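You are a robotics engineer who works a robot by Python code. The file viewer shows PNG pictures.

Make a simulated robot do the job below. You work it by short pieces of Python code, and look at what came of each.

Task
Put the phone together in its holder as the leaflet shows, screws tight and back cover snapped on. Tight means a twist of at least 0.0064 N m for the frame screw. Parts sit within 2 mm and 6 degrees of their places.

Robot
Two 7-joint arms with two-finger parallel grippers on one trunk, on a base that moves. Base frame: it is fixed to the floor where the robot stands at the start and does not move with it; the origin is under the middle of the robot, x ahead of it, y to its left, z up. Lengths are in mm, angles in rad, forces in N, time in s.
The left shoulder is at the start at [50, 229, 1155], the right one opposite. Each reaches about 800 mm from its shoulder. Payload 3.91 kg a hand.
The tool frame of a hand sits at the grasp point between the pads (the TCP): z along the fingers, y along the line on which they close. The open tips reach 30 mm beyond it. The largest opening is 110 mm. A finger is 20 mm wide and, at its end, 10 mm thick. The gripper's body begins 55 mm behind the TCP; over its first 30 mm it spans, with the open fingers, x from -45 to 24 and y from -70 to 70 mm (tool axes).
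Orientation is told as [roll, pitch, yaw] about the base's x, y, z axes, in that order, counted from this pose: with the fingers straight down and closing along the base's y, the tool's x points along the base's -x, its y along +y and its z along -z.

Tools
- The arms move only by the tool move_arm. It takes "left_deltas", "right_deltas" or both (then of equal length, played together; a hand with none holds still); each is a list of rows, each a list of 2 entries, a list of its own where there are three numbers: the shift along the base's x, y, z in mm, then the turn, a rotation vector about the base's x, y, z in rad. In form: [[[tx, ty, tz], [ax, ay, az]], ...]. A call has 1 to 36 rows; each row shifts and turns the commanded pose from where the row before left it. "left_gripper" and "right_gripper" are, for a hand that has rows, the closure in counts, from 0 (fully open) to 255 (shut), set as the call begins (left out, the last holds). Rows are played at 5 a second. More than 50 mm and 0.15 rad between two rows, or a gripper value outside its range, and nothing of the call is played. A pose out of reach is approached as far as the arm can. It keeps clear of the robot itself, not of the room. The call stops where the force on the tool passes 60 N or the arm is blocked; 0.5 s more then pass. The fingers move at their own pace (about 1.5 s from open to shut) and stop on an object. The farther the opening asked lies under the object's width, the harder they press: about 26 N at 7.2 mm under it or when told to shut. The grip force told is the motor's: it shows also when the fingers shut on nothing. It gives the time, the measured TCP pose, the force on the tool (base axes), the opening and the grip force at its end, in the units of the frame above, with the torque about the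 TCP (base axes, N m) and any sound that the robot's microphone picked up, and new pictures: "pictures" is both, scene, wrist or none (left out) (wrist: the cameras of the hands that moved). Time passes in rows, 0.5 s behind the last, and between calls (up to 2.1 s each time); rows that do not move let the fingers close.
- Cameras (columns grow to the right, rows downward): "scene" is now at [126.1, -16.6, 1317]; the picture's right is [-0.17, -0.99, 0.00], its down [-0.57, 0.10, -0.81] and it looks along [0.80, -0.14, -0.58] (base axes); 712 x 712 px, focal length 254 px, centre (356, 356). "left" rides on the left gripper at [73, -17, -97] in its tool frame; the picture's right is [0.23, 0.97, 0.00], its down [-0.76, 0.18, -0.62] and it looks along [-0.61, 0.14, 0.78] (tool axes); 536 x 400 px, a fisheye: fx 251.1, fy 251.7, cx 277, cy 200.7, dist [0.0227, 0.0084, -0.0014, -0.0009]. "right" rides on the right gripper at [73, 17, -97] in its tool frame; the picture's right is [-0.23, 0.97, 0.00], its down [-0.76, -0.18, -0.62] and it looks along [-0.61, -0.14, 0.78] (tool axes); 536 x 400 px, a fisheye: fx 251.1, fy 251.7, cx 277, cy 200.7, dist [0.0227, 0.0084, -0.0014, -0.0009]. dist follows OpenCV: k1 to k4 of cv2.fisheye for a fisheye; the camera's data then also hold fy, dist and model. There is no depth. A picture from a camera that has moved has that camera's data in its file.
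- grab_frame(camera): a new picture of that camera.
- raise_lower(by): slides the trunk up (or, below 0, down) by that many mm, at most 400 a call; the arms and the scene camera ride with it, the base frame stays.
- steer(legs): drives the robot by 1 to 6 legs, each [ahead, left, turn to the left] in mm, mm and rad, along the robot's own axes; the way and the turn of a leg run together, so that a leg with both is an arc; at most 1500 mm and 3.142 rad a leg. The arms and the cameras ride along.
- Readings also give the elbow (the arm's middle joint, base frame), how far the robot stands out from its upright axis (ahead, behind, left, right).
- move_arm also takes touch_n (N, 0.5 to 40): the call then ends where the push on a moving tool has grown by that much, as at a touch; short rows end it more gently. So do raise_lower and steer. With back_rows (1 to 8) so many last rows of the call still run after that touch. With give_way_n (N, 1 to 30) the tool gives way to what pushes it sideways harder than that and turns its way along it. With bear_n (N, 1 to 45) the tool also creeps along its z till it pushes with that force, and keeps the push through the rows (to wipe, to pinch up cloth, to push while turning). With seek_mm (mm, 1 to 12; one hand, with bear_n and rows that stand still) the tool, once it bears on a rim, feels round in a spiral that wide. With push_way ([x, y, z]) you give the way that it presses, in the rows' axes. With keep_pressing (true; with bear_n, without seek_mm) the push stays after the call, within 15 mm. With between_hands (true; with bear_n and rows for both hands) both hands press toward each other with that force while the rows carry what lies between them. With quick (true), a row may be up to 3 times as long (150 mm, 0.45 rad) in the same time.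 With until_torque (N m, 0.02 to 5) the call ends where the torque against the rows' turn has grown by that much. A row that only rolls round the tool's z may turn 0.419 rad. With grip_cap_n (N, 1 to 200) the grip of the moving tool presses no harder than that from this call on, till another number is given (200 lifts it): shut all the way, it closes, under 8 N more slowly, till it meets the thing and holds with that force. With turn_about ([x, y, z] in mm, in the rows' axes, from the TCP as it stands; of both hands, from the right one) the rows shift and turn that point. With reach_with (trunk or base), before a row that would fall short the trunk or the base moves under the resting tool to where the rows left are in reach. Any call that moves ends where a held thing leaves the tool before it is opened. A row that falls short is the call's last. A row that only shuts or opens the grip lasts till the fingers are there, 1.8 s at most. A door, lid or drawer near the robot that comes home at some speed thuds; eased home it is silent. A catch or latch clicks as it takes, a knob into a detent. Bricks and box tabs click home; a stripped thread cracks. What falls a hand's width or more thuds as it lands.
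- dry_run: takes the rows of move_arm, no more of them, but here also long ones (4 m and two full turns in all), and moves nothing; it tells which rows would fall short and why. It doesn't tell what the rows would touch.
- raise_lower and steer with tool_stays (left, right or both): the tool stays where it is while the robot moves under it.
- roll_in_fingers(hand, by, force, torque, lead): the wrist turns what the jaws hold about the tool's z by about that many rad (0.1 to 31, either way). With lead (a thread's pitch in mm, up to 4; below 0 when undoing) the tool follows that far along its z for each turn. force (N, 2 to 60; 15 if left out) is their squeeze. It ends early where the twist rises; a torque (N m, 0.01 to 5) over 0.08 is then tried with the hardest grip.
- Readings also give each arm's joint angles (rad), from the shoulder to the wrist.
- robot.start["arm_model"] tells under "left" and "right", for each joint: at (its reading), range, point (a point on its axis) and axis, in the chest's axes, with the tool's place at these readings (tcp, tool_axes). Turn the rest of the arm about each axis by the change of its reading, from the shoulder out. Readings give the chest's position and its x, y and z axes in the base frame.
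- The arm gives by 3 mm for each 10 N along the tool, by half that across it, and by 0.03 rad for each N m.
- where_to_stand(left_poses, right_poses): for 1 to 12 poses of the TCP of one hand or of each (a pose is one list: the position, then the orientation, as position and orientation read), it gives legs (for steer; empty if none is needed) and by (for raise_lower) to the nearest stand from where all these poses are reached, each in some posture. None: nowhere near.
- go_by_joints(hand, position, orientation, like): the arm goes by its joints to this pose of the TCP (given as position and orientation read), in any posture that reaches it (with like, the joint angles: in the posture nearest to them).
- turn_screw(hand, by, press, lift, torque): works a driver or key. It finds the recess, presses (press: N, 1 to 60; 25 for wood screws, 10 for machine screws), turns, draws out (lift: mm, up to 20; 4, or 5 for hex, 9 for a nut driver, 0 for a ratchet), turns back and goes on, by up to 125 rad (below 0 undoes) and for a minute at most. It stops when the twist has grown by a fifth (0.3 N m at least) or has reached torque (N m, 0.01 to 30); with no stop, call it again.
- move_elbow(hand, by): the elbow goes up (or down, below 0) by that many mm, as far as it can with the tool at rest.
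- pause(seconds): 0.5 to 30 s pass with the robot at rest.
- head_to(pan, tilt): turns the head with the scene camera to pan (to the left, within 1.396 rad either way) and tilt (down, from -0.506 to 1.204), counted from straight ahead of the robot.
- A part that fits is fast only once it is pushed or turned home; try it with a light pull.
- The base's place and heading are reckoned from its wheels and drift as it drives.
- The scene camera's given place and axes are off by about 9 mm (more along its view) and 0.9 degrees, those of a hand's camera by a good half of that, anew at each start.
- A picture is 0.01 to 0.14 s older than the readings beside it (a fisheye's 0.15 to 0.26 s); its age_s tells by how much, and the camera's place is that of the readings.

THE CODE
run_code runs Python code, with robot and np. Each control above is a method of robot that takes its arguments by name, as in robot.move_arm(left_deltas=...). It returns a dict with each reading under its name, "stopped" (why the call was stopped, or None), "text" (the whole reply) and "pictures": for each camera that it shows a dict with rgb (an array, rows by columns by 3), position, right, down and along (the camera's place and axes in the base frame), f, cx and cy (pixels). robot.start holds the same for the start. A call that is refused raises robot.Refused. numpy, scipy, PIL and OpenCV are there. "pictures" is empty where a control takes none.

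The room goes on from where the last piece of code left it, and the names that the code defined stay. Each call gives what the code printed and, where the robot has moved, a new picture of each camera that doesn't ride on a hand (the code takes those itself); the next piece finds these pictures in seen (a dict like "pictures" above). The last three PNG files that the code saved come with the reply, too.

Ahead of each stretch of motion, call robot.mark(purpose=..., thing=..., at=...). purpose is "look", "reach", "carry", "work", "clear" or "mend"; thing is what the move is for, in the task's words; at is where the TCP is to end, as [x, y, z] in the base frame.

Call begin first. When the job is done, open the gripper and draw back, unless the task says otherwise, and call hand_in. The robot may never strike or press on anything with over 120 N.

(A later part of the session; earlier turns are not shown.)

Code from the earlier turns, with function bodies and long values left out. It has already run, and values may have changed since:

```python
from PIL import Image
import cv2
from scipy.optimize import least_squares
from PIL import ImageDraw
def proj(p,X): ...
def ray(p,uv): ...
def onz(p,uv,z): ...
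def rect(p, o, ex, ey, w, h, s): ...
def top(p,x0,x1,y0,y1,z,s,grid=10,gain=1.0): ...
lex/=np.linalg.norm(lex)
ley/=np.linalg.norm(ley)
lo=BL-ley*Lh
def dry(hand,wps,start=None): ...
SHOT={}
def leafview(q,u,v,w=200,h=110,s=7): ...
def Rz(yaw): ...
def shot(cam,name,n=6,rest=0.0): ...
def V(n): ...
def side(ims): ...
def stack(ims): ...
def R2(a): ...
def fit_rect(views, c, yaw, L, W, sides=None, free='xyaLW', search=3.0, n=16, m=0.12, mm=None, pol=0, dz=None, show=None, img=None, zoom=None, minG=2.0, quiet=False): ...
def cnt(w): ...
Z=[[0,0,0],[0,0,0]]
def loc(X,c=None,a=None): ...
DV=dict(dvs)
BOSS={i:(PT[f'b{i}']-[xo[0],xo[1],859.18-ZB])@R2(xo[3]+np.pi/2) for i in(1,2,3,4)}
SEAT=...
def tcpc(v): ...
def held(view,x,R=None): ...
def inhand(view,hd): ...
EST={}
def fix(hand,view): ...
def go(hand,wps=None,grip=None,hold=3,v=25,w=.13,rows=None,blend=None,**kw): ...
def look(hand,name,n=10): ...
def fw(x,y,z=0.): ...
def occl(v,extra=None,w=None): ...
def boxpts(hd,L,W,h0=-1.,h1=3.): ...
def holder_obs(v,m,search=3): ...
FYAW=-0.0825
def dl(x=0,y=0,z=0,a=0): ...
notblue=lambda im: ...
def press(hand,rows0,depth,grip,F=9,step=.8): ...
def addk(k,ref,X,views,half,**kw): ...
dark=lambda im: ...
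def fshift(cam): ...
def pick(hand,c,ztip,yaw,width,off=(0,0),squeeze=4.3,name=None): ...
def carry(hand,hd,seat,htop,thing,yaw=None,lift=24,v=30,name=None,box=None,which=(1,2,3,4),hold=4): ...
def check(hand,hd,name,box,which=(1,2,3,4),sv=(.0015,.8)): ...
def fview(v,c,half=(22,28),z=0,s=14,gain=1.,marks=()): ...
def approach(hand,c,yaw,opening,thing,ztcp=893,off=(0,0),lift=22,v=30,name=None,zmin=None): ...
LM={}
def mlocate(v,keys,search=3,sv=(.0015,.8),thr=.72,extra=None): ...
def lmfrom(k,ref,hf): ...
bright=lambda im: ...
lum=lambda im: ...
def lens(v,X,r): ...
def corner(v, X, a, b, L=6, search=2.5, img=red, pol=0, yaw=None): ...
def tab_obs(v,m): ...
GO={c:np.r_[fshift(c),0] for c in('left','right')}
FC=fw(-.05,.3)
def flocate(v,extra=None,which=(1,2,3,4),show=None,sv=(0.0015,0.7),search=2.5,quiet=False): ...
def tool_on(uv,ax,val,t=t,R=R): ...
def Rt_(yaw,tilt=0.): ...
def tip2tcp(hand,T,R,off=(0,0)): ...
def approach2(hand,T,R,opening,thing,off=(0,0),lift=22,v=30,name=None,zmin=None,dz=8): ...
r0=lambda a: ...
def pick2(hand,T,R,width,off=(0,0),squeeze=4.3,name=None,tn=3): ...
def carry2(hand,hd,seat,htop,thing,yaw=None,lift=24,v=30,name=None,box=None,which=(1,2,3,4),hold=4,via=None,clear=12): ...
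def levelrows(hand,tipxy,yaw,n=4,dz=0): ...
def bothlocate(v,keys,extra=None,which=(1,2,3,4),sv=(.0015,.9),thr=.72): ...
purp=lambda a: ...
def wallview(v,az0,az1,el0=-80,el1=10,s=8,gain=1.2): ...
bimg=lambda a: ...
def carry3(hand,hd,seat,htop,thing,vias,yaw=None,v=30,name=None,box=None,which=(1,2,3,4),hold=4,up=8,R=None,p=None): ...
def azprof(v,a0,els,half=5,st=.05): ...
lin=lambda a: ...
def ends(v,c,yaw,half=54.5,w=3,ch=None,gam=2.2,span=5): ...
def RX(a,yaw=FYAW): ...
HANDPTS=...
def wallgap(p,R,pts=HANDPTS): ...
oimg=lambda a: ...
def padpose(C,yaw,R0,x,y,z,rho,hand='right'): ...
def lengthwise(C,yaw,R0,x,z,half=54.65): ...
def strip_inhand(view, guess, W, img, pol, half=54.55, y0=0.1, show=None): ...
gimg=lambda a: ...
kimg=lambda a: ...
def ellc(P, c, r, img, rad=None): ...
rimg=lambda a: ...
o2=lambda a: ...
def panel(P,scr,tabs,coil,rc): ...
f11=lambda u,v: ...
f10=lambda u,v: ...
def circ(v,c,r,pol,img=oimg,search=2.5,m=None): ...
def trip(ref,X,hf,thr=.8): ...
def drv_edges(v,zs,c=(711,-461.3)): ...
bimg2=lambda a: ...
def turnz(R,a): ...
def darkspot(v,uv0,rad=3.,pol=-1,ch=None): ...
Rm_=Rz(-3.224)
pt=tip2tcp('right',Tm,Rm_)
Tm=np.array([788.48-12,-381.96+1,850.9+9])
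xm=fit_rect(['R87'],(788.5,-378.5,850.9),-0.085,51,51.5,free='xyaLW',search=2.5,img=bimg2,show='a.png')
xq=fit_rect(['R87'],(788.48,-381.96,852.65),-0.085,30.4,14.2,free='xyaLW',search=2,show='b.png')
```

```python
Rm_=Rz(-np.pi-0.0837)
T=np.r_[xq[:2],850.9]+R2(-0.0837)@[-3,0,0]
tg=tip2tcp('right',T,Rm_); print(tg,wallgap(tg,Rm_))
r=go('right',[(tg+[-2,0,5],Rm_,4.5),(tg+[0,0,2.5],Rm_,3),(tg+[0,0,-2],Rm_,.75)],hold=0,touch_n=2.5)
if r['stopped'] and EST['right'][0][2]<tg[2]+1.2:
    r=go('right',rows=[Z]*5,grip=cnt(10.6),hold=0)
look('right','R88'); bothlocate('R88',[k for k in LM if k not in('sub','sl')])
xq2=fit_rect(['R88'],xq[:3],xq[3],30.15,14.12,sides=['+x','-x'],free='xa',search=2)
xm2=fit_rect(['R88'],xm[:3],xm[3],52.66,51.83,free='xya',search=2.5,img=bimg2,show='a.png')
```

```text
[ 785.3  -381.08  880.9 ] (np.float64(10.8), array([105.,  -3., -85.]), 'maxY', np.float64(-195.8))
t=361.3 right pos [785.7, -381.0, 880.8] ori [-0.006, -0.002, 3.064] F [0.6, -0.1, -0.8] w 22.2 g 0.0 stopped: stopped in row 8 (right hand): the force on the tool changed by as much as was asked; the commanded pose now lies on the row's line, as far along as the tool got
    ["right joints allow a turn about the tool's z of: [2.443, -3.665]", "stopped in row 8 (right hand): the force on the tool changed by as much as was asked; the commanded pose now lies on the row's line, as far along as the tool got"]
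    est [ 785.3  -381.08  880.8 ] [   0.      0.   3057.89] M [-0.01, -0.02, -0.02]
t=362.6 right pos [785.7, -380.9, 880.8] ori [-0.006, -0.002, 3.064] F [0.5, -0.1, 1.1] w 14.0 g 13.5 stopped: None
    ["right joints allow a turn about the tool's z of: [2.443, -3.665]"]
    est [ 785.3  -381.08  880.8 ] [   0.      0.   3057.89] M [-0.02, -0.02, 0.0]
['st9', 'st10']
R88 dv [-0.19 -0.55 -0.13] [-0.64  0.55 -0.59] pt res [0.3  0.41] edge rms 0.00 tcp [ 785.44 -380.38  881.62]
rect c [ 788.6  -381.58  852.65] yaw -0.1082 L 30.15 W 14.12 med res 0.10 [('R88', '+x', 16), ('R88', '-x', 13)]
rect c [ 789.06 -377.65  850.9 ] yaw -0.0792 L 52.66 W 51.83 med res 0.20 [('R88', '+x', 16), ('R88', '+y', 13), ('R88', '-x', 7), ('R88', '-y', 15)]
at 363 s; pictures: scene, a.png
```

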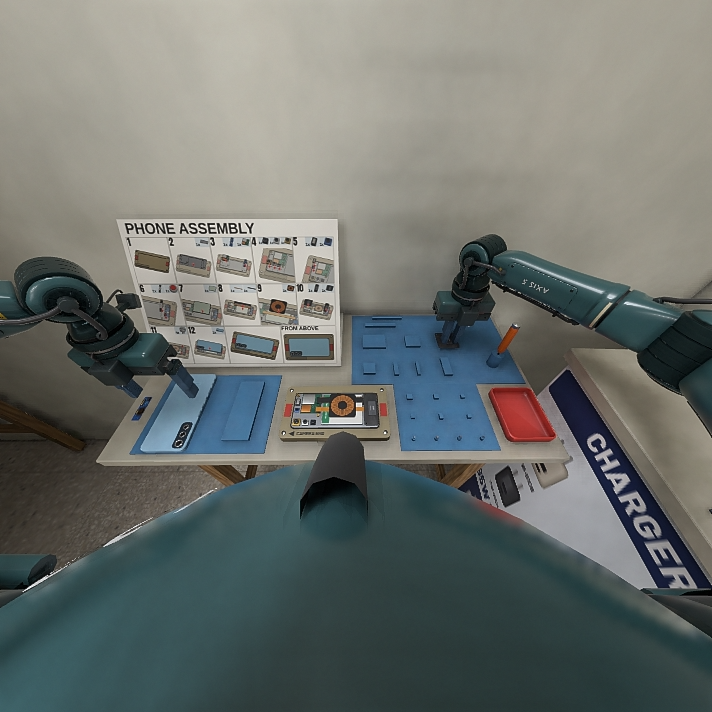

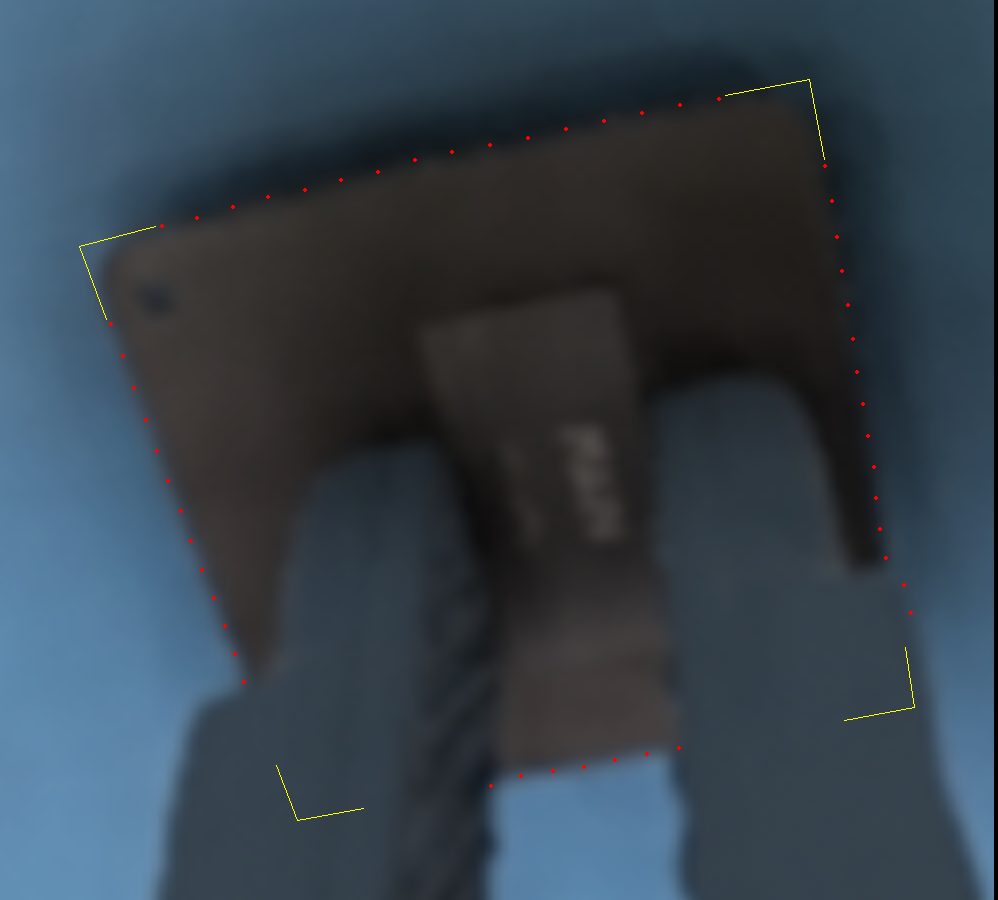

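```python
zt=EST['right'][0][2]-30
xm2=fit_rect(['R88'],np.r_[xm2[:2],zt],xm2[3],52.66,51.83,free='xyaLW',search=2,img=bimg2)
uv,m=darkspot('R88',proj(V('R88'),xm2[:3]+R2(xm2[3])@[21.2,22,0]),pol=1,ch=lambda im:im[...,2]-im[...,0])
h4=onz(V('R88'),uv,zt); hl=(h4-xm2[:3])@R2(xm2[3]); print('hole local',hl)
HD=list(held('R88',xm2)); print(HD)
seat=(BOSS[4][0]-hl[0],BOSS[4][1]-hl[1],52.6,51.8); SEAT['up']=seat; print(seat)
p0=EST['right'][0]
vias=[(p0+[-14,10,22],None,12),(fw(75,-60,0)*[1,1,0]+[0,0,914],None,32)]
l=carry3('right',HD,seat,10.5,'upper plate',vias,name='R89',box=(52.6,51.8),up=6)
bothlocate('R89',[k for k in LM if k not in('sub','sl')],extra=boxpts(HD,52.6,51.8))
c,a=inhand('R89',HD); print(loc(c,FC,FYAW),a-FYAW)
fview('R89',(5,50),half=(46,46),z=10.5,s=11,gain=1.5,marks=[seat]).save('a.png')
```

```text
rect c [ 789.48 -377.74  851.62] yaw -0.0820 L 52.23 W 51.20 med res 0.10 [('R88', '+x', 16), ('R88', '+y', 13), ('R88', '-x', 7), ('R88', '-y', 14)]
hole local [20.95 21.72  0.  ]
[array([ 3.81, -2.95, 30.  ]), array([[ 1., -0., -0.],
       [-0., -1., -0.],
       [-0.,  0., -1.]])]
(np.float64(9.594452159978744), np.float64(54.87317935901682), 52.6, 51.8)
t=367.5 right pos [625.7, -47.1, 899.1] ori [-0.006, -0.002, 3.064] F [-0.3, 0.2, -0.1] w 14.0 g 13.6 stopped: None
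    ["right joints allow a turn about the tool's z of: [1.571, -4.538]"]
    est [626.53 -47.17 899.2 ] [  -2.18   -0.65 3059.23] M [0.0, -0.04, 0.0]
R89 ['H1', 'H2', 'H3', 'F1', 'Tl1', 'Tr1', 'Tr2', 'Tr3', 'Tr4'] dv [ 0.5  -0.34 -0.06] part [ 9.34 54.25 10.3 ] yaw 0.0051 tips 10.29
['H2', 'H1', 'H2', 'H3', 'tx1', 'F1', 'Tl1', 'Tr1', 'Tr2', 'Tr3', 'Tr4']
R89 dv [-0.13  1.02 -3.27] [ 0.67 -0.26 -0.17] pt res [1.36 0.11 0.49 0.29 0.45 3.29 0.26 0.35 0.33 0.09 0.16] edge rms 0.00 tcp [626.57 -48.02 899.18]
[ 9.32 54.14 10.44] 0.005231489028516723
at 368 s; pictures: scene, a.png
```

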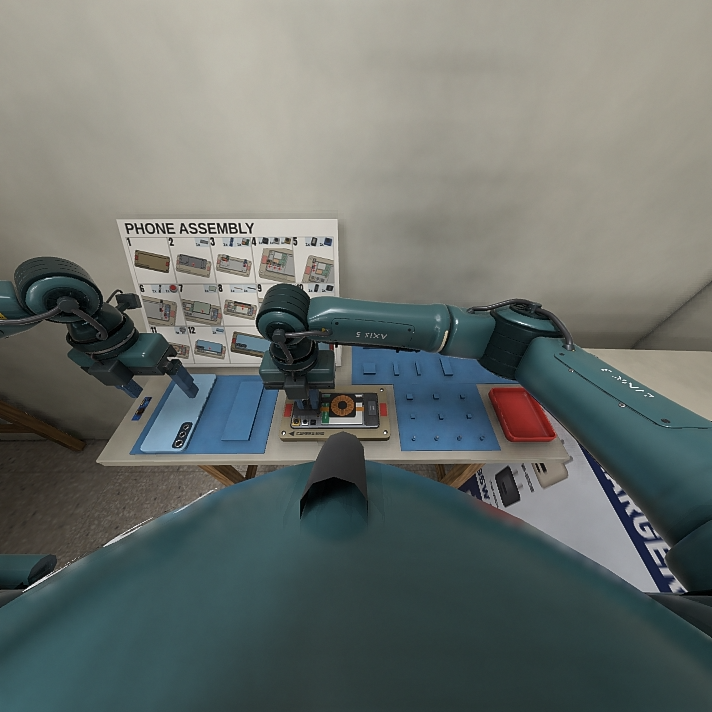

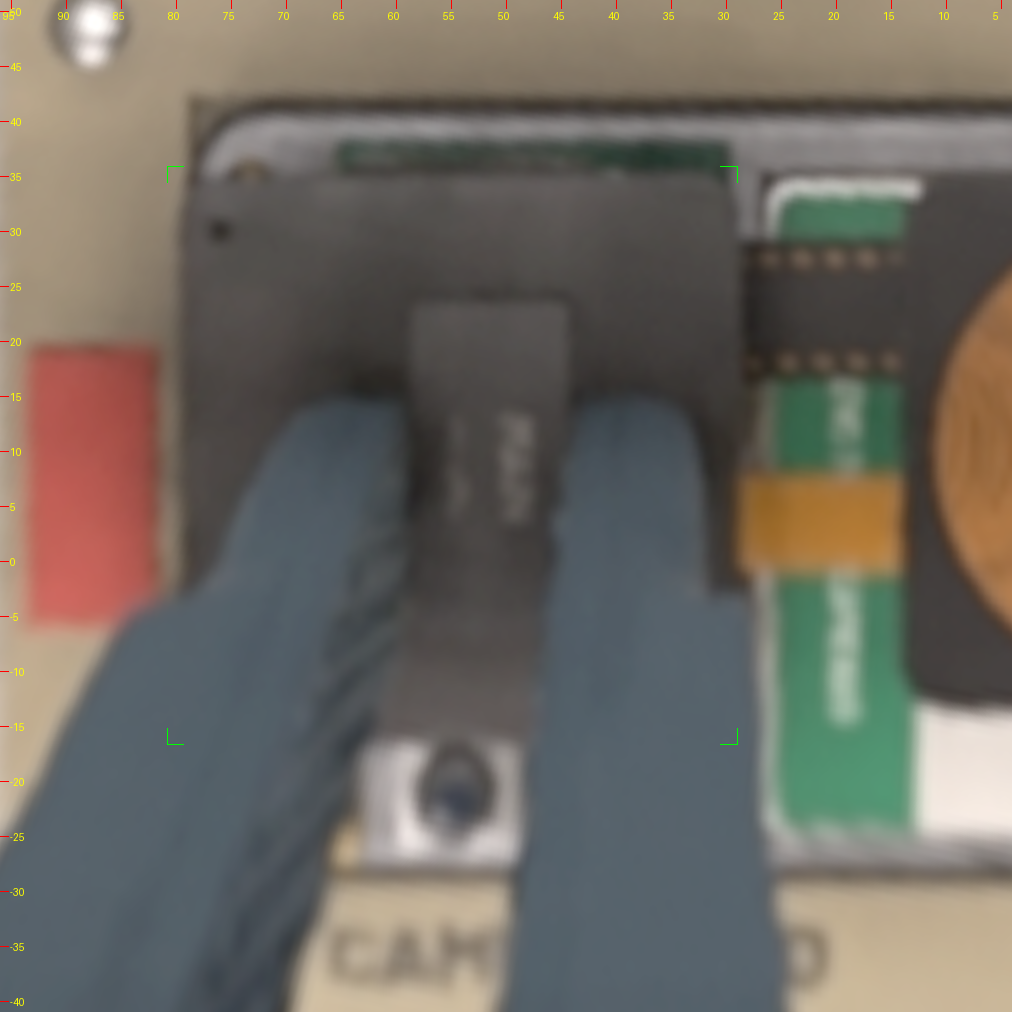

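```python
c,a=inhand('R89',HD); l=loc(c,FC,FYAW)
dx,dy=9.55-l[0],54.85-l[1]
rows=[dl(dx/2,dy/2,-1.7,-(a-FYAW)/2)]*2+[dl(z=-1.)]*2+[dl(z=-.6)]*5
r=go('right',rows=rows,hold=2,touch_n=2.5)
look('right','R90'); flocate('R90',extra=boxpts(HD,52.6,51.8),which=()); fix('right','R90')
c,a=inhand('R90',HD); print(loc(c,FC,FYAW),a-FYAW)
fview('R90',(5,50),half=(46,46),z=4.2,s=11,gain=1.5,marks=[seat]).save('a.png')
```

```text
t=369.9 right pos [626.7, -46.9, 893.5] ori [-0.004, 0.001, 3.054] F [1.0, -1.4, 0.0] w 14.0 g 13.3 stopped: stopped in row 10 (right hand): the force on the tool changed by as much as was asked; the commanded pose now lies on the row's line, as far along as the tool got
    ["right joints allow a turn about the tool's z of: [1.571, -4.538]", 'heard: snap', "stopped in row 10 (right hand): the force on the tool changed by as much as was asked; the commanded pose now lies on the row's line, as far along as the tool got"]
    est [626.85 -47.33 893.5 ] [  -3.42   -0.49 3057.19] M [-0.03, -0.02, 0.03]
['H1', 'H2', 'H3', 'Tl1', 'Tl2', 'Tr1', 'Tr2', 'Tr3', 'Tr4']
R90 dv [-0.04 -0.45  0.98] [ 0.11 -0.49  0.38] pt res [0.49 0.37 0.14 0.07 0.11 0.16 0.25 0.23 0.26] edge rms 0.00 tcp [626.97 -47.43 892.9 ]
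[ 9.69 54.73  4.16] -0.00104565238301986
at 370 s; pictures: scene, a.png
```

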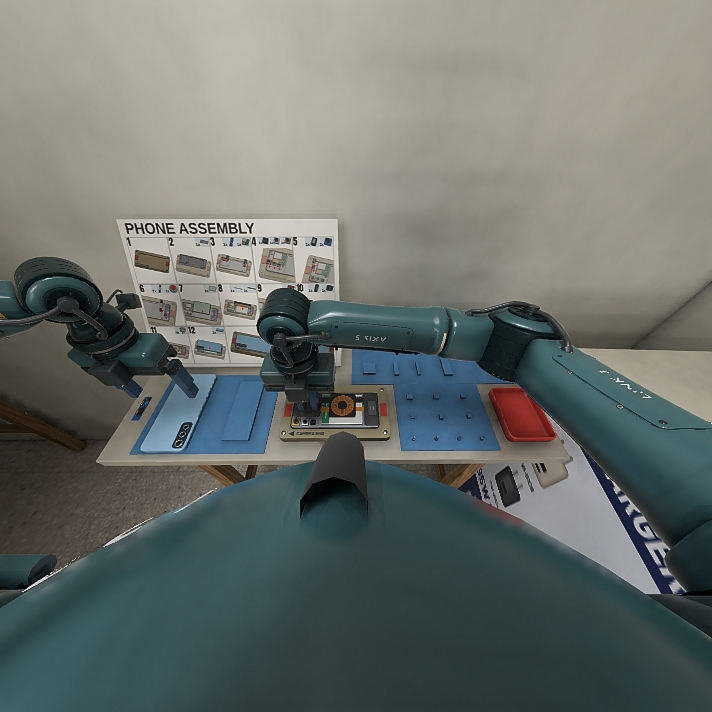

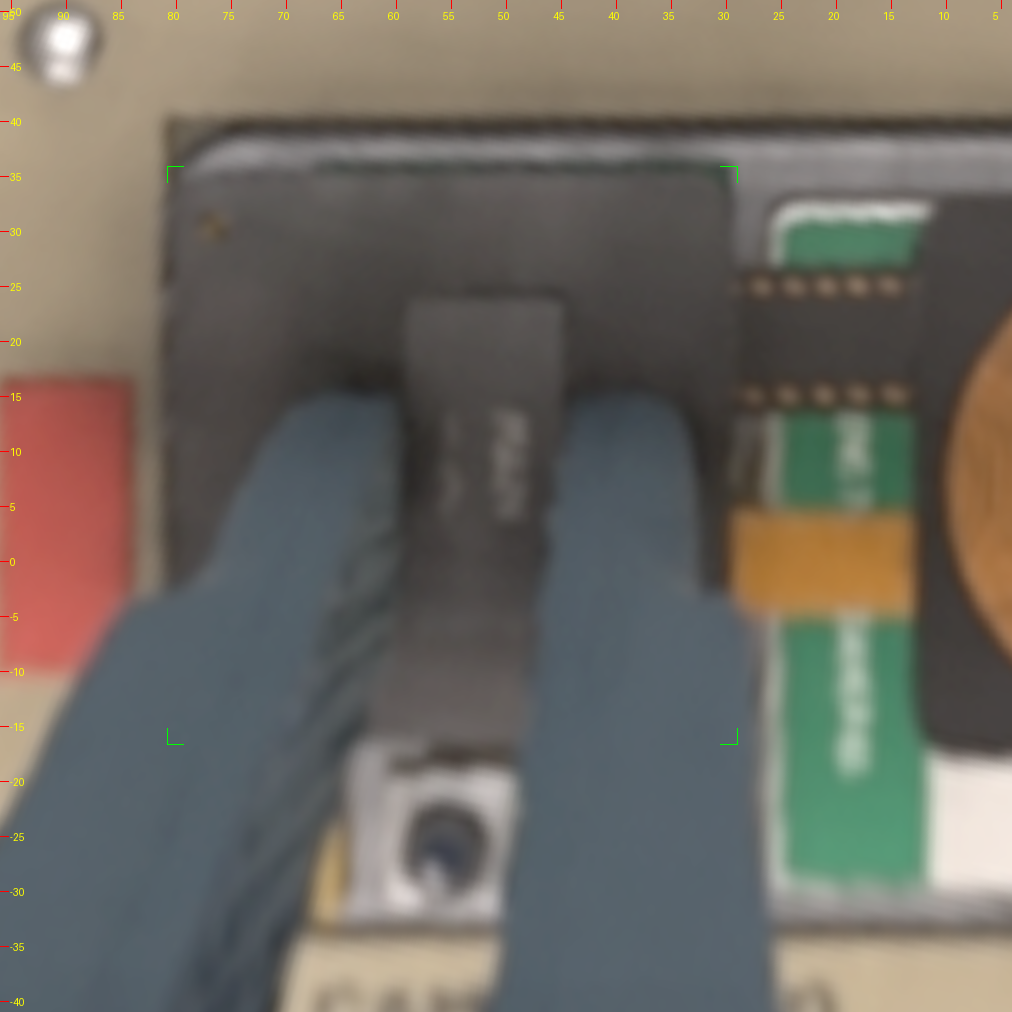

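```python
def drvview(v,c=(710.3,-460.6),z0=840,z1=975,s=6,hw=20):
    p=V(v); a=np.array(c)-p['position'][:2]; a/=np.linalg.norm(a); rt=np.array([a[1],-a[0],0])
    im=rect(p,np.r_[c,z1]-rt*hw,rt,[0,0,-1],2*hw,z1-z0,s); I=Image.fromarray(im); d=ImageDraw.Draw(I)
    for z in range(z0,z1,10): d.text((0,(z1-z)*s-5),f'{z}',fill=(255,255,0))
    d.text((60,2),f"{v} az{np.degrees(np.arctan2(-a[1],-a[0])):.0f}",fill=(0,255,0)); return I
good=[]
for v in SHOT:
    if v[0] not in 'RS': continue
    p=V(v)
    if p['cam']=='left': continue
    X=np.array([[710.3,-460.6,z] for z in (885,905,925,945,960)]); uv=proj(p,X)
    if p['cam']=='scene': good.append((v,5,0)); continue
    m=occl(v); ok=[(0<=u[0]<536 and 0<=u[1]<400 and m[int(u[1]),int(u[0])]>0) for u in uv]
    if sum(ok)>=3: good.append((v,sum(ok),int(np.linalg.norm(X[2]-p['position']))))
print(good)
```

```text
[('R1', np.int64(4), 219), ('S30', 5, 0), ('S61', 5, 0)]
at 370 s; pictures: none, as the robot has not moved
```

```python
good=[]
for v in SHOT:
    p=V(v)
    if p['cam']=='scene' or v[0]=='L': continue
    X=np.array([[710.3,-460.6,z] for z in (885,895,905,915,925,935,945,955,963)]); uv=proj(p,X)
    m=occl(v); ok=[(0<=u[0]<536 and 0<=u[1]<400 and m[int(u[1]),int(u[0])]>0) for u in uv]
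    if sum(ok)>=2: good.append((v,int(sum(ok)),int(np.linalg.norm(X[4]-p['position']))))
print(good)
shot('scene','S91',n=16)
side([drvview(v) for v in ['S91']+[g[0] for g in sorted(good,key=lambda g:-g[1])[:6]]]).save('a.png')
```

```text
[('P1l', 9, 557), ('P1r', 9, 346), ('P0l', 9, 736), ('R1', 7, 219), ('R2', 4, 264), ('R3', 3, 259), ('R82', 3, 128), ('R83', 2, 124), ('R84', 2, 124)]
at 370 s; pictures: a.png
```

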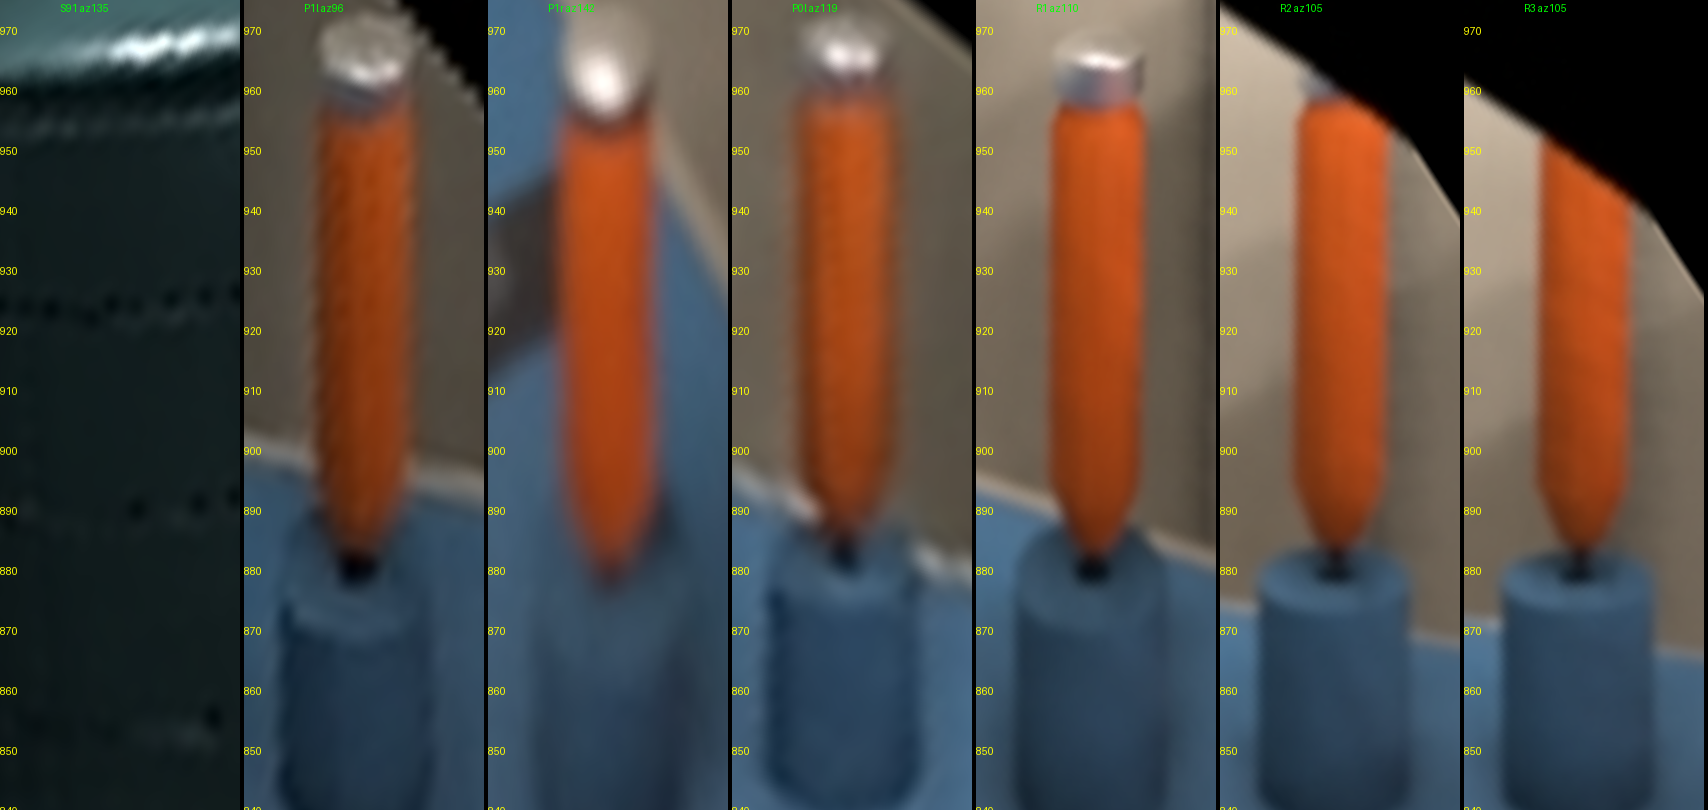

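```python
PEG0=[(549,-235),(545,-277),(541,-319),(537,-361)]
def vview(v,c,z0,z1,s=16,hw=8,gain=1.4):
    p=V(v); a=np.array(c[:2])-p['position'][:2]; D=np.linalg.norm(a); a/=D; rt=np.array([a[1],-a[0],0])
    im=rect(p,np.r_[c[:2],z1]-rt*hw,rt,[0,0,-1],2*hw,z1-z0,s); im=np.clip(255*(im/255.)**(1/gain),0,255).astype(np.uint8); I=Image.fromarray(im); d=ImageDraw.Draw(I)
    for z in range(int(np.ceil(z0)),int(z1),5): d.text((0,(z1-z)*s-5),f'{z}',fill=(255,255,0))
    d.text((40,2),f"{v} az{np.degrees(np.arctan2(-a[1],-a[0])):.0f} el{np.degrees(np.arctan2(p['position'][2]-(z0+z1)/2,D)):.0f}",fill=(0,255,0)); return I
for k,c in enumerate(PEG0):
    L_=[]
    for v in SHOT:
        p=V(v)
        if p['cam']!='right' or v[0]!='R': continue
        X=np.r_[c,850]; u=proj(p,X); m=occl(v)
        if 6<=u[0]<530 and 6<=u[1]<394 and m[int(u[1])-5:int(u[1])+5,int(u[0])-5:int(u[0])+5].min()>0:
            d_=X-p['position']; L_.append((int(np.linalg.norm(d_)),v,int(np.degrees(np.arctan2(-d_[1],-d_[0]))),int(np.degrees(np.arcsin(-d_[2]/np.linalg.norm(d_)))),v in DV))
    print(k,sorted(L_)[:22])
```

```text
0 [(161, 'R5', 91, 58, False), (162, 'R7', 91, 58, False), (166, 'R4', 91, 58, True), (169, 'R20', 0, 50, True), (169, 'R6', 91, 59, False), (174, 'R15', -25, 48, False), (179, 'R19', 0, 53, True), (180, 'R25', 25, 46, True), (183, 'R14', -25, 51, True), (183, 'R37', -15, 49, True), (190, 'R24', 26, 49, True), (190, 'R67', 106, 38, True), (192, 'R66', 105, 39, True), (193, 'R74', 88, 43, True), (194, 'R76', 83, 43, False), (195, 'R68', 106, 39, True), (197, 'R73', 88, 44, True), (197, 'R75', 88, 44, True), (199, 'R86', 18, 46, True), (201, 'R69', 90, 44, True), (202, 'R45', 23, 44, True), (202, 'R56', 89, 44, True)]
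1 [(145, 'R48', -10, 64, True), (152, 'R47', -10, 66, True), (169, 'R15', -3, 50, False), (173, 'R38', 4, 48, True), (177, 'R20', 20, 47, True), (179, 'R14', -3, 53, True), (186, 'R19', 20, 50, True), (187, 'R5', 89, 47, False), (187, 'R7', 89, 47, False), (191, 'R4', 89, 47, True), (194, 'R6', 89, 49, False), (199, 'R25', 39, 41, True), (208, 'R24', 39, 43, True), (215, 'R86', 32, 41, True), (219, 'R85', 31, 42, True), (220, 'R45', 35, 39, True), (222, 'R44', 35, 40, True), (223, 'R67', 101, 31, True), (224, 'R46', 35, 41, True), (224, 'R66', 100, 32, True), (226, 'R74', 87, 36, True), (227, 'R68', 101, 33, True)]
2 [(149, 'R48', 24, 61, True), (157, 'R47', 25, 62, True), (175, 'R15', 17, 48, False), (183, 'R38', 22, 45, True), (184, 'R14', 17, 50, True), (192, 'R37', 22, 46, True), (193, 'R20', 35, 42, True), (201, 'R19', 35, 45, True), (218, 'R5', 88, 39, False), (218, 'R7', 87, 39, False), (221, 'R4', 88, 39, True), (223, 'R6', 87, 40, False), (237, 'R86', 42, 37, True), (241, 'R85', 42, 38, True), (244, 'R45', 44, 35, True), (246, 'R44', 45, 36, True), (248, 'R46', 44, 36, True), (259, 'R67', 98, 27, True), (260, 'R66', 98, 28, True), (261, 'R74', 87, 30, True), (262, 'R68', 98, 28, True), (262, 'R76', 83, 30, False)]
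3 [(165, 'R48', 46, 52, True), (172, 'R47', 46, 54, True), (191, 'R15', 33, 43, False), (199, 'R14', 33, 46, True), (201, 'R38', 36, 40, True), (209, 'R37', 36, 41, True), (224, 'R19', 46, 39, True), (252, 'R5', 87, 33, False), (252, 'R7', 87, 33, False), (255, 'R4', 87, 33, True), (257, 'R6', 87, 34, False), (264, 'R86', 49, 32, True), (267, 'R85', 49, 33, True), (272, 'R45', 51, 31, True), (275, 'R44', 51, 31, True), (276, 'R46', 51, 32, True), (304, 'R69', 87, 27, True), (305, 'R56', 87, 27, True), (305, 'R57', 87, 27, True), (306, 'R58', 87, 27, True), (306, 'R59', 87, 27, True), (307, 'R79', 86, 28, True)]
at 370 s; pictures: none, as the robot has not moved
```

```python
rowsI=[]
for k,vs in [(0,['R4','R20','R19','R25','R14','R67','R86']),(1,['R48','R47','R38','R20','R4','R67','R86'])]:
    rowsI.append(side([vview(v,PEG0[k],836,862,s=15,hw=8) for v in vs]))
stack(rowsI).save('a.png')
```

```text
at 370 s; pictures: a.png
```

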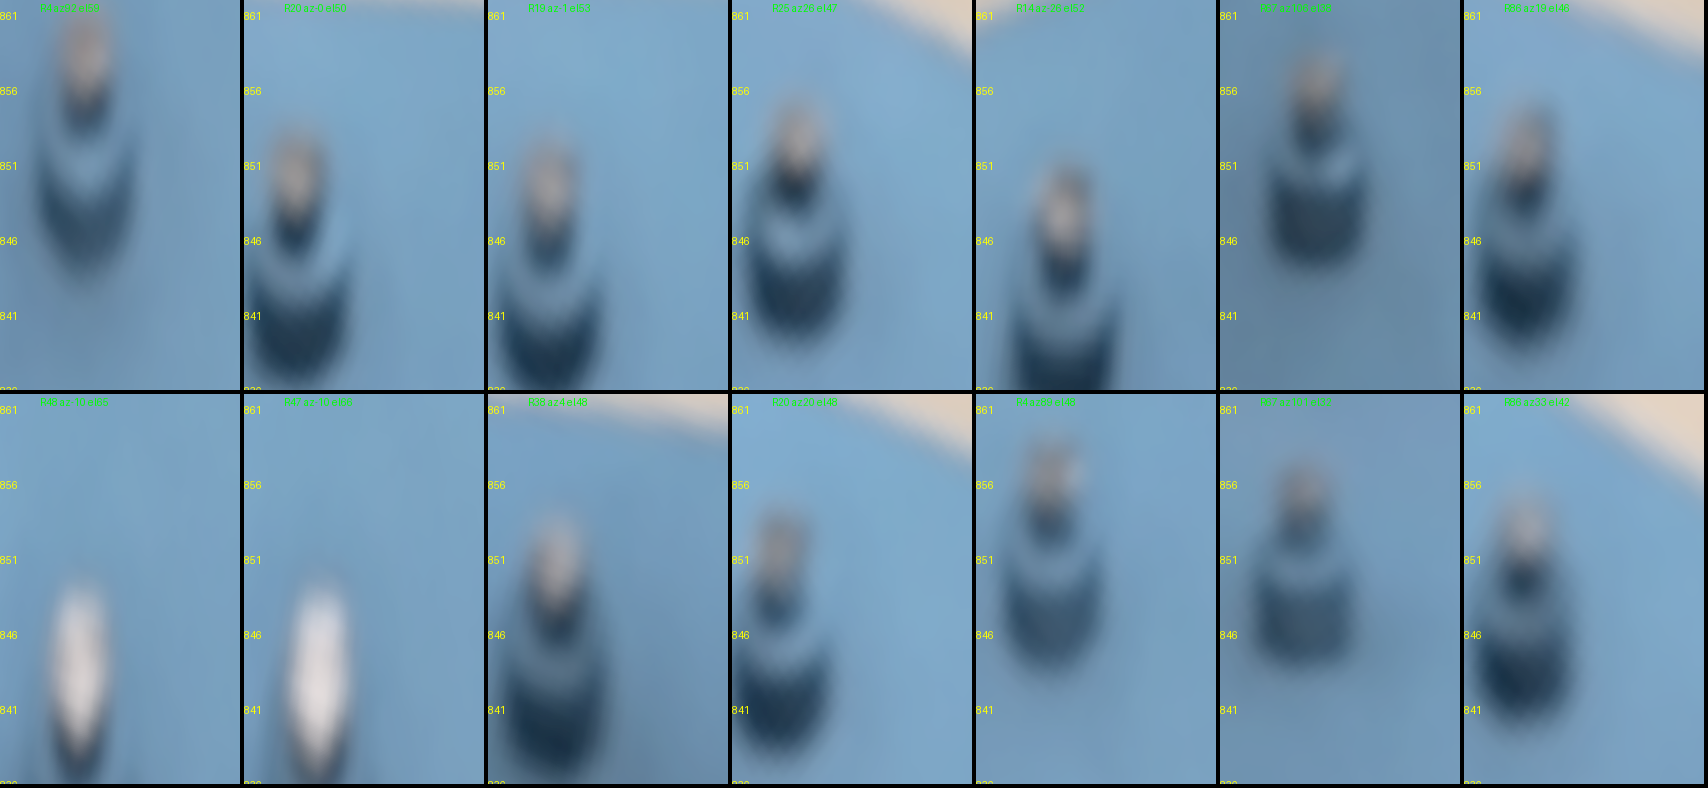

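```python
rb=lambda im:im[...,0]-im[...,2]
def headspot(v,X,rad=6):
    im=V(v)['rgb'].astype(np.float32); im=im[...,0]-0.62*im[...,2]
    u0,v0=np.round(proj(V(v),X)).astype(int); S=10; h=int(rad+6)
    if v0-h<0 or u0-h<0 or v0+h>399 or u0+h>535: return None
    c=cv2.resize(im[v0-h:v0+h+1,u0-h:u0+h+1],None,fx=S,fy=S,interpolation=cv2.INTER_CUBIC)
    d=cv2.GaussianBlur(c,(0,0),S*.8); yy,xx=np.mgrid[:d.shape[0],:d.shape[1]]; rr=np.hypot(xx-(h+.5)*S,yy-(h+.5)*S)
    bg=np.median(d); dd=np.where(rr<rad*S,d,-1e9); j,i=np.unravel_index(dd.argmax(),d.shape)
    w=np.clip(d-(bg+.5*(dd.max()-bg)),0,None)*(np.hypot(xx-i,yy-j)<4*S)
    return np.array([u0-h+((w*xx).sum()/w.sum()+.5)/S-.5,v0-h+((w*yy).sum()/w.sum()+.5)/S-.5])
SCR=[]
for k,c in enumerate(PEG0):
    X=np.r_[c[0]+2,c[1]-2,854.]
    for it in range(3):
        ob_=[]
        for v in SHOT:
            p=V(v)
            if p['cam']!='right' or v[0]!='R' or v not in DV: continue
            u=proj(p,X); m=occl(v)
            if np.linalg.norm(X-p['position'])<275 and 12<=u[0]<524 and 12<=u[1]<388 and m[int(u[1])-7:int(u[1])+7,int(u[0])-7:int(u[0])+7].min()>0:
                q=headspot(v,X,rad=6 if it==0 else 3)
                if q is not None: ob_.append((v,q))
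        f_=lambda X:np.concatenate([proj(V(v),X)-q for v,q in ob_])
        rr=least_squares(f_,X,loss='soft_l1',f_scale=.5); X=rr.x
    SCR.append(X); print(k,X,len(ob_),np.round(np.median(np.linalg.norm(rr.fun.reshape(-1,2),axis=1)),2),loc(X,FC,FYAW))
rowsI=[]
for k,vs in [(0,['R4','R20','R19','R25','R14','R67','R86']),(1,['R48','R38','R20','R4','R67','R69','R86'])]:
    rowsI.append(side([vview(v,SCR[k],836,862,s=15,hw=8) for v in vs]))
stack(rowsI).save('a.png')
```

```text
0 [ 551.41 -238.41  853.34] 32 0.36 [ -53.67 -144.86   -5.41]
1 [ 547.92 -280.13  853.32] 30 0.42 [ -53.71 -186.73   -5.43]
2 [ 544.52 -321.83  853.42] 28 0.36 [ -53.66 -228.57   -5.33]
3 [ 541.45 -354.16  868.49] 11 1.33 [ -54.06 -261.03    9.74]
at 370 s; pictures: a.png
```

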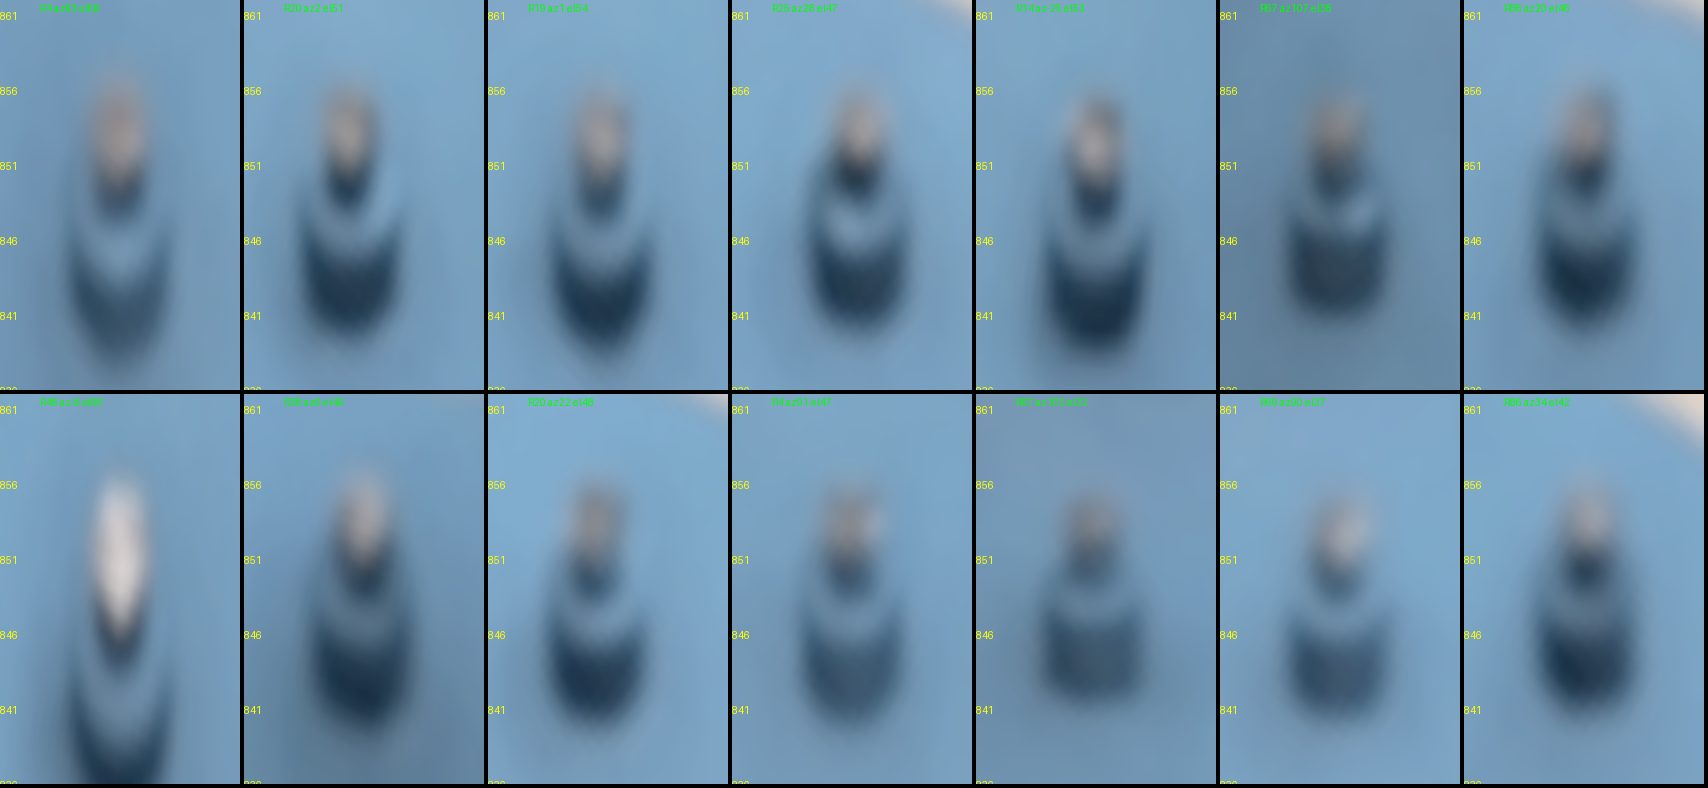

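```python
p=V('L5'); nrm=np.cross(lex,ley); d_=ray(p,(237,110)); t_=((lo-p['position'])@nrm)/(d_@nrm); X=p['position']+t_*d_; u_,v_=(X-lo)@lex,(X-lo)@ley; print(u_,v_)
a=leafview(p,u_,v_,w=30,h=26,s=26)
b=leafview(p,u_-15,v_+35,w=90,h=60,s=12)
side([a,b]).save('a.png')
```

```text
79.2103845764736 214.8236811653624
at 370 s; pictures: a.png
```

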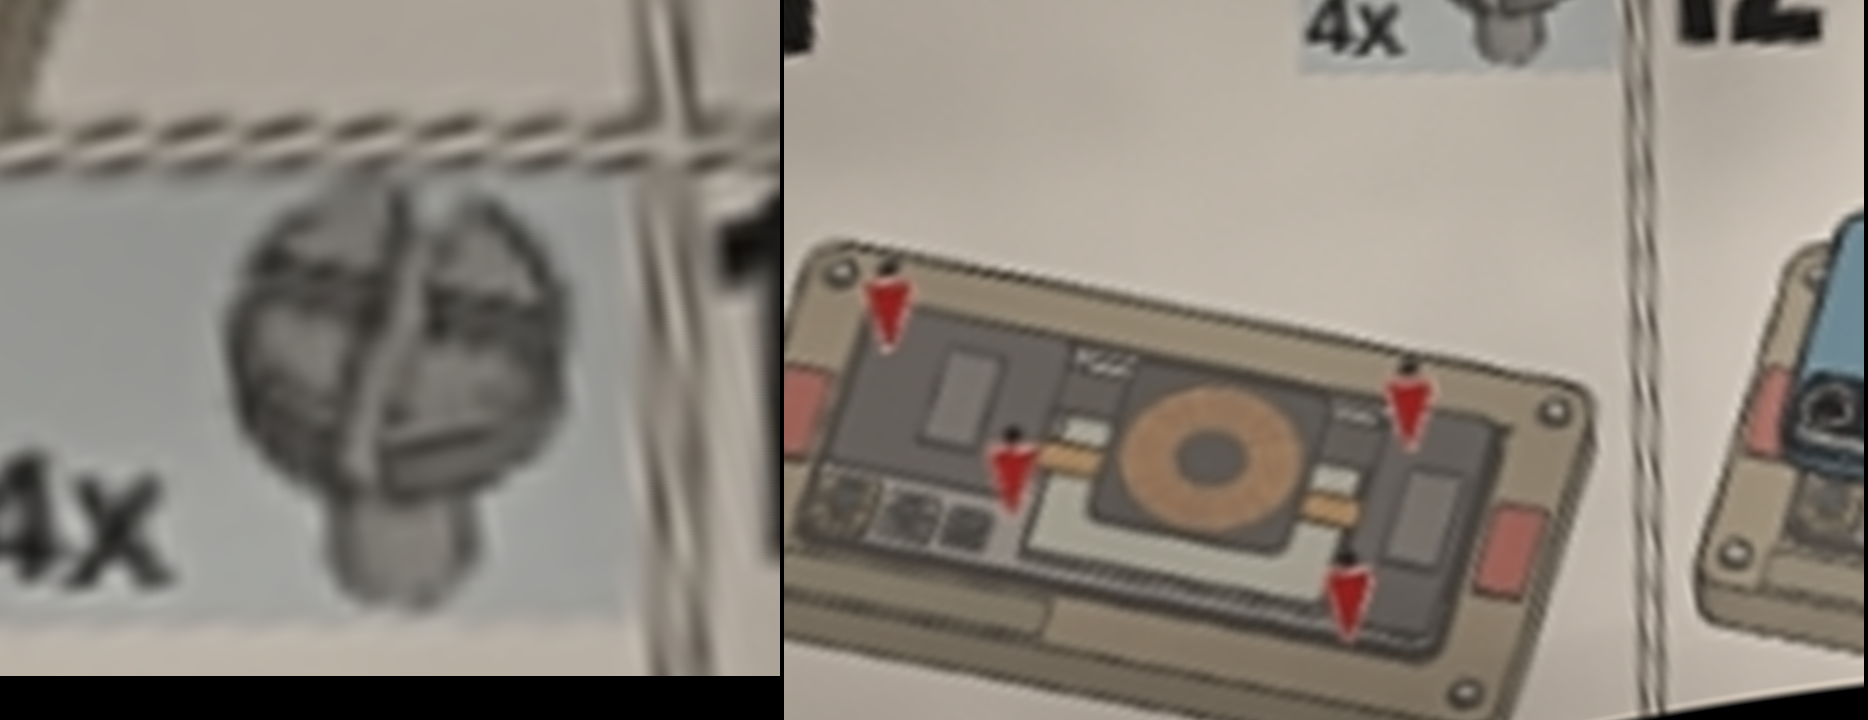

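```python
SCR[3]=fw(-53.68,-270.4,-5.39)
robot.mark(purpose='clear',thing='upper plate',at=[float(x_) for x_ in EST['right'][0]+[0,0,6]])
go('right',rows=[Z,Z,Z,dl(z=2),dl(z=4)],grip=cnt(21),hold=0)
SY=FYAW-np.pi/2; RS=Rz(SY)
approach2('right',SCR[0]+[0,0,3.5],RS,12,'first screw',lift=12,name='R92',dz=5)
Image.fromarray(V('R92')['rgb']).resize((1072,800),Image.BICUBIC).save('a.png')
```

```text
t=371.5 right pos [626.7, -47.3, 899.5] ori [-0.006, 0.001, 3.054] F [-1.1, -0.7, -0.1] w 21.3 g 0.0 stopped: None
    ["right joints allow a turn about the tool's z of: [1.571, -4.538]"]
    est [626.97 -47.43 898.9 ] [  -3.17   -0.59 3056.15] M [0.0, 0.03, -0.03]
t=376.4 right pos [551.1, -239.9, 886.2] ori [-0.005, 0.005, -1.652] F [0.0, -0.5, 0.3] w 12.3 g 0.0 stopped: None
    ["right joints allow a turn about the tool's z of: [3.142, -2.967]"]
    est [ 551.15 -239.33  886.65] [   -1.5     1.5 -1652.9] M [-0.02, 0.01, 0.01]
at 376 s; pictures: scene, a.png
```

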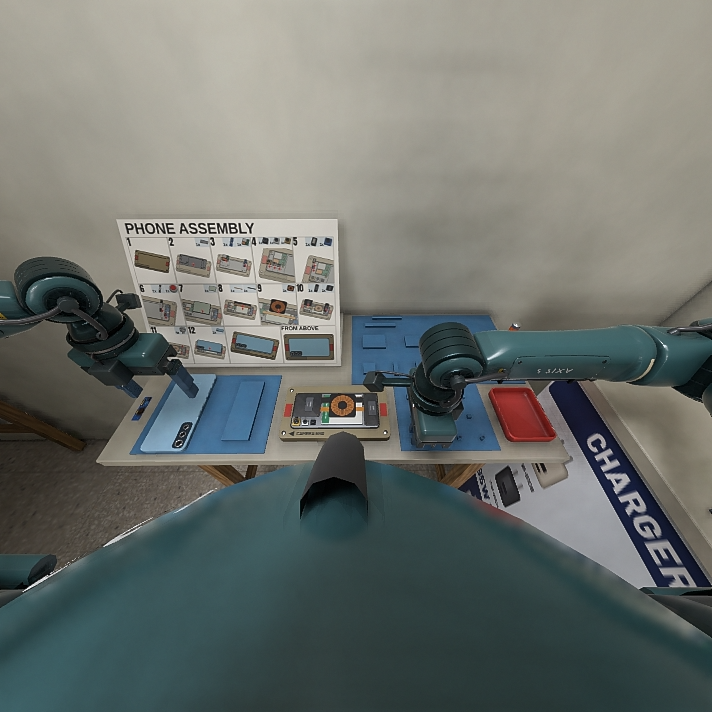

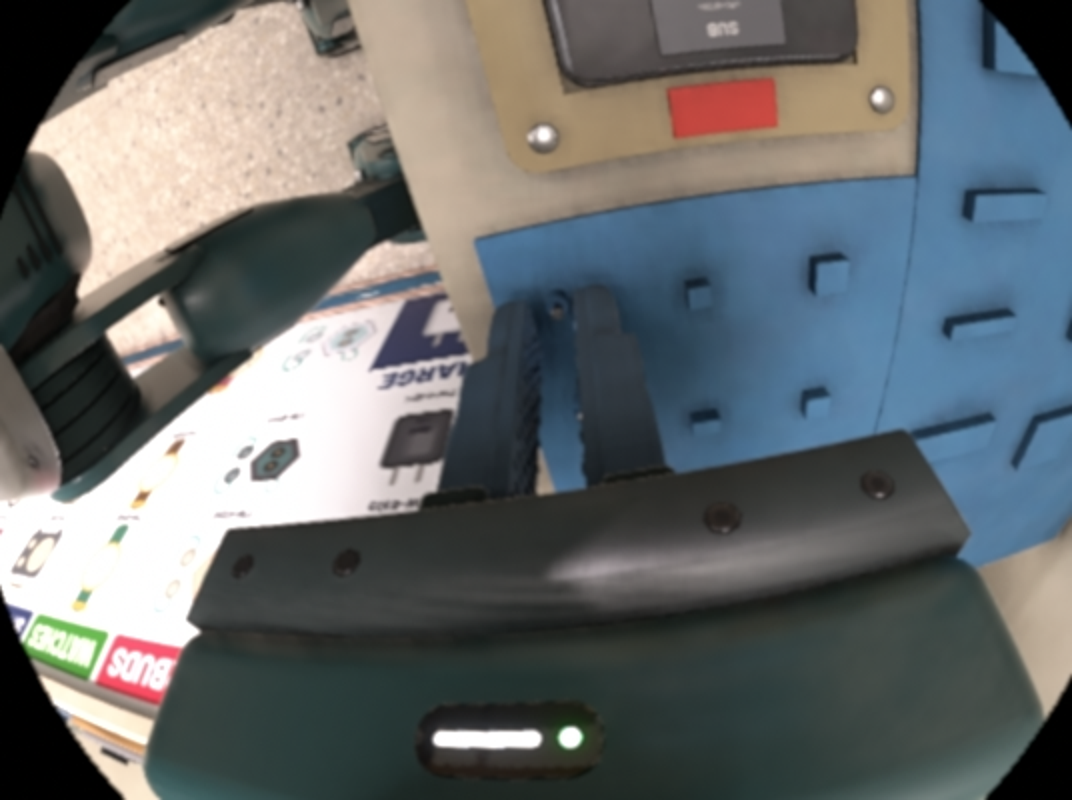

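```python
LMK=[k for k in LM if k not in('sub','sl')]
bothlocate('R92',LMK,which=())
uv=headspot('R92',SCR[0],rad=3); print(uv,proj(V('R92'),SCR[0]),onz(V('R92'),uv,SCR[0][2]))
t,Rt=tcpc('R92'); print('screw in tool',Rt.T@(onz(V('R92'),uv,SCR[0][2])-t))
def crop(v,uv,h=22,z=18,gain=1.5,marks=()):
    im=V(v)['rgb']; u0,v0=np.round(uv).astype(int); c=im[v0-h:v0+h+1,u0-h:u0+h+1]
    c=np.clip(255*(c/255.)**(1/gain),0,255).astype(np.uint8); I=Image.fromarray(c).resize(((2*h+1)*z,)*2,Image.BICUBIC); d=ImageDraw.Draw(I)
    for q in marks:
        a=(q[0]-u0+h+.5)*z; b=(q[1]-v0+h+.5)*z; d.line([(a-6,b),(a+6,b)],fill=(0,255,0)); d.line([(a,b-6),(a,b+6)],fill=(0,255,0))
    return I
crop('R92',uv,marks=[uv]).save('a.png')
for k in LMK: print(k,LM[k][0],LM[k][1],LM[k][2])
```

```text
['n2', 'H2', 'st8', 'H2', 'H3', 'Tr1', 'Tr2', 'Tr3', 'Tr4']
R92 dv [-0.11  0.53 -0.35] [-0.31 -0.67  0.33] pt res [1.45 1.75 1.95 1.06 0.14 0.28 0.24 0.28 0.2 ] edge rms 0.00 tcp [ 551.01 -238.96  885.98]
[277.99 156.15] [278.65 156.41] [ 551.09 -238.11  853.34]
screw in tool [ 0.81  0.05 32.65]
lab R14 [ 782.5  -379.15  852.72] 9
n2 R1 [ 676.4  -223.31  842.25] 6
n3 R1 [ 662.21 -402.86  842.19] 6
H2 R1 [ 655.   -194.48  856.97] 6.5
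st3 R14 [ 689.  -350.5  849.3] 12
st4 R14 [ 591.5 -302.   849.3] 8
st5 R8 [ 701.  -236.   849.3] 9
st6 R3 [ 707.  -186.   849.3] 7
st7 R53 [ 727.  -236.   849.3] 8
st8 R53 [ 731.  -288.   849.3] 7
st9 R63 [ 829.  -178.   849.5] 7
st10 R63 [ 823.  -232.   849.5] 7
lab2 R70 [ 782.5  -379.15  852.7 ] 9
lab3 R30 [ 788.48 -381.96  852.65] 9
at 376 s; pictures: a.png
```

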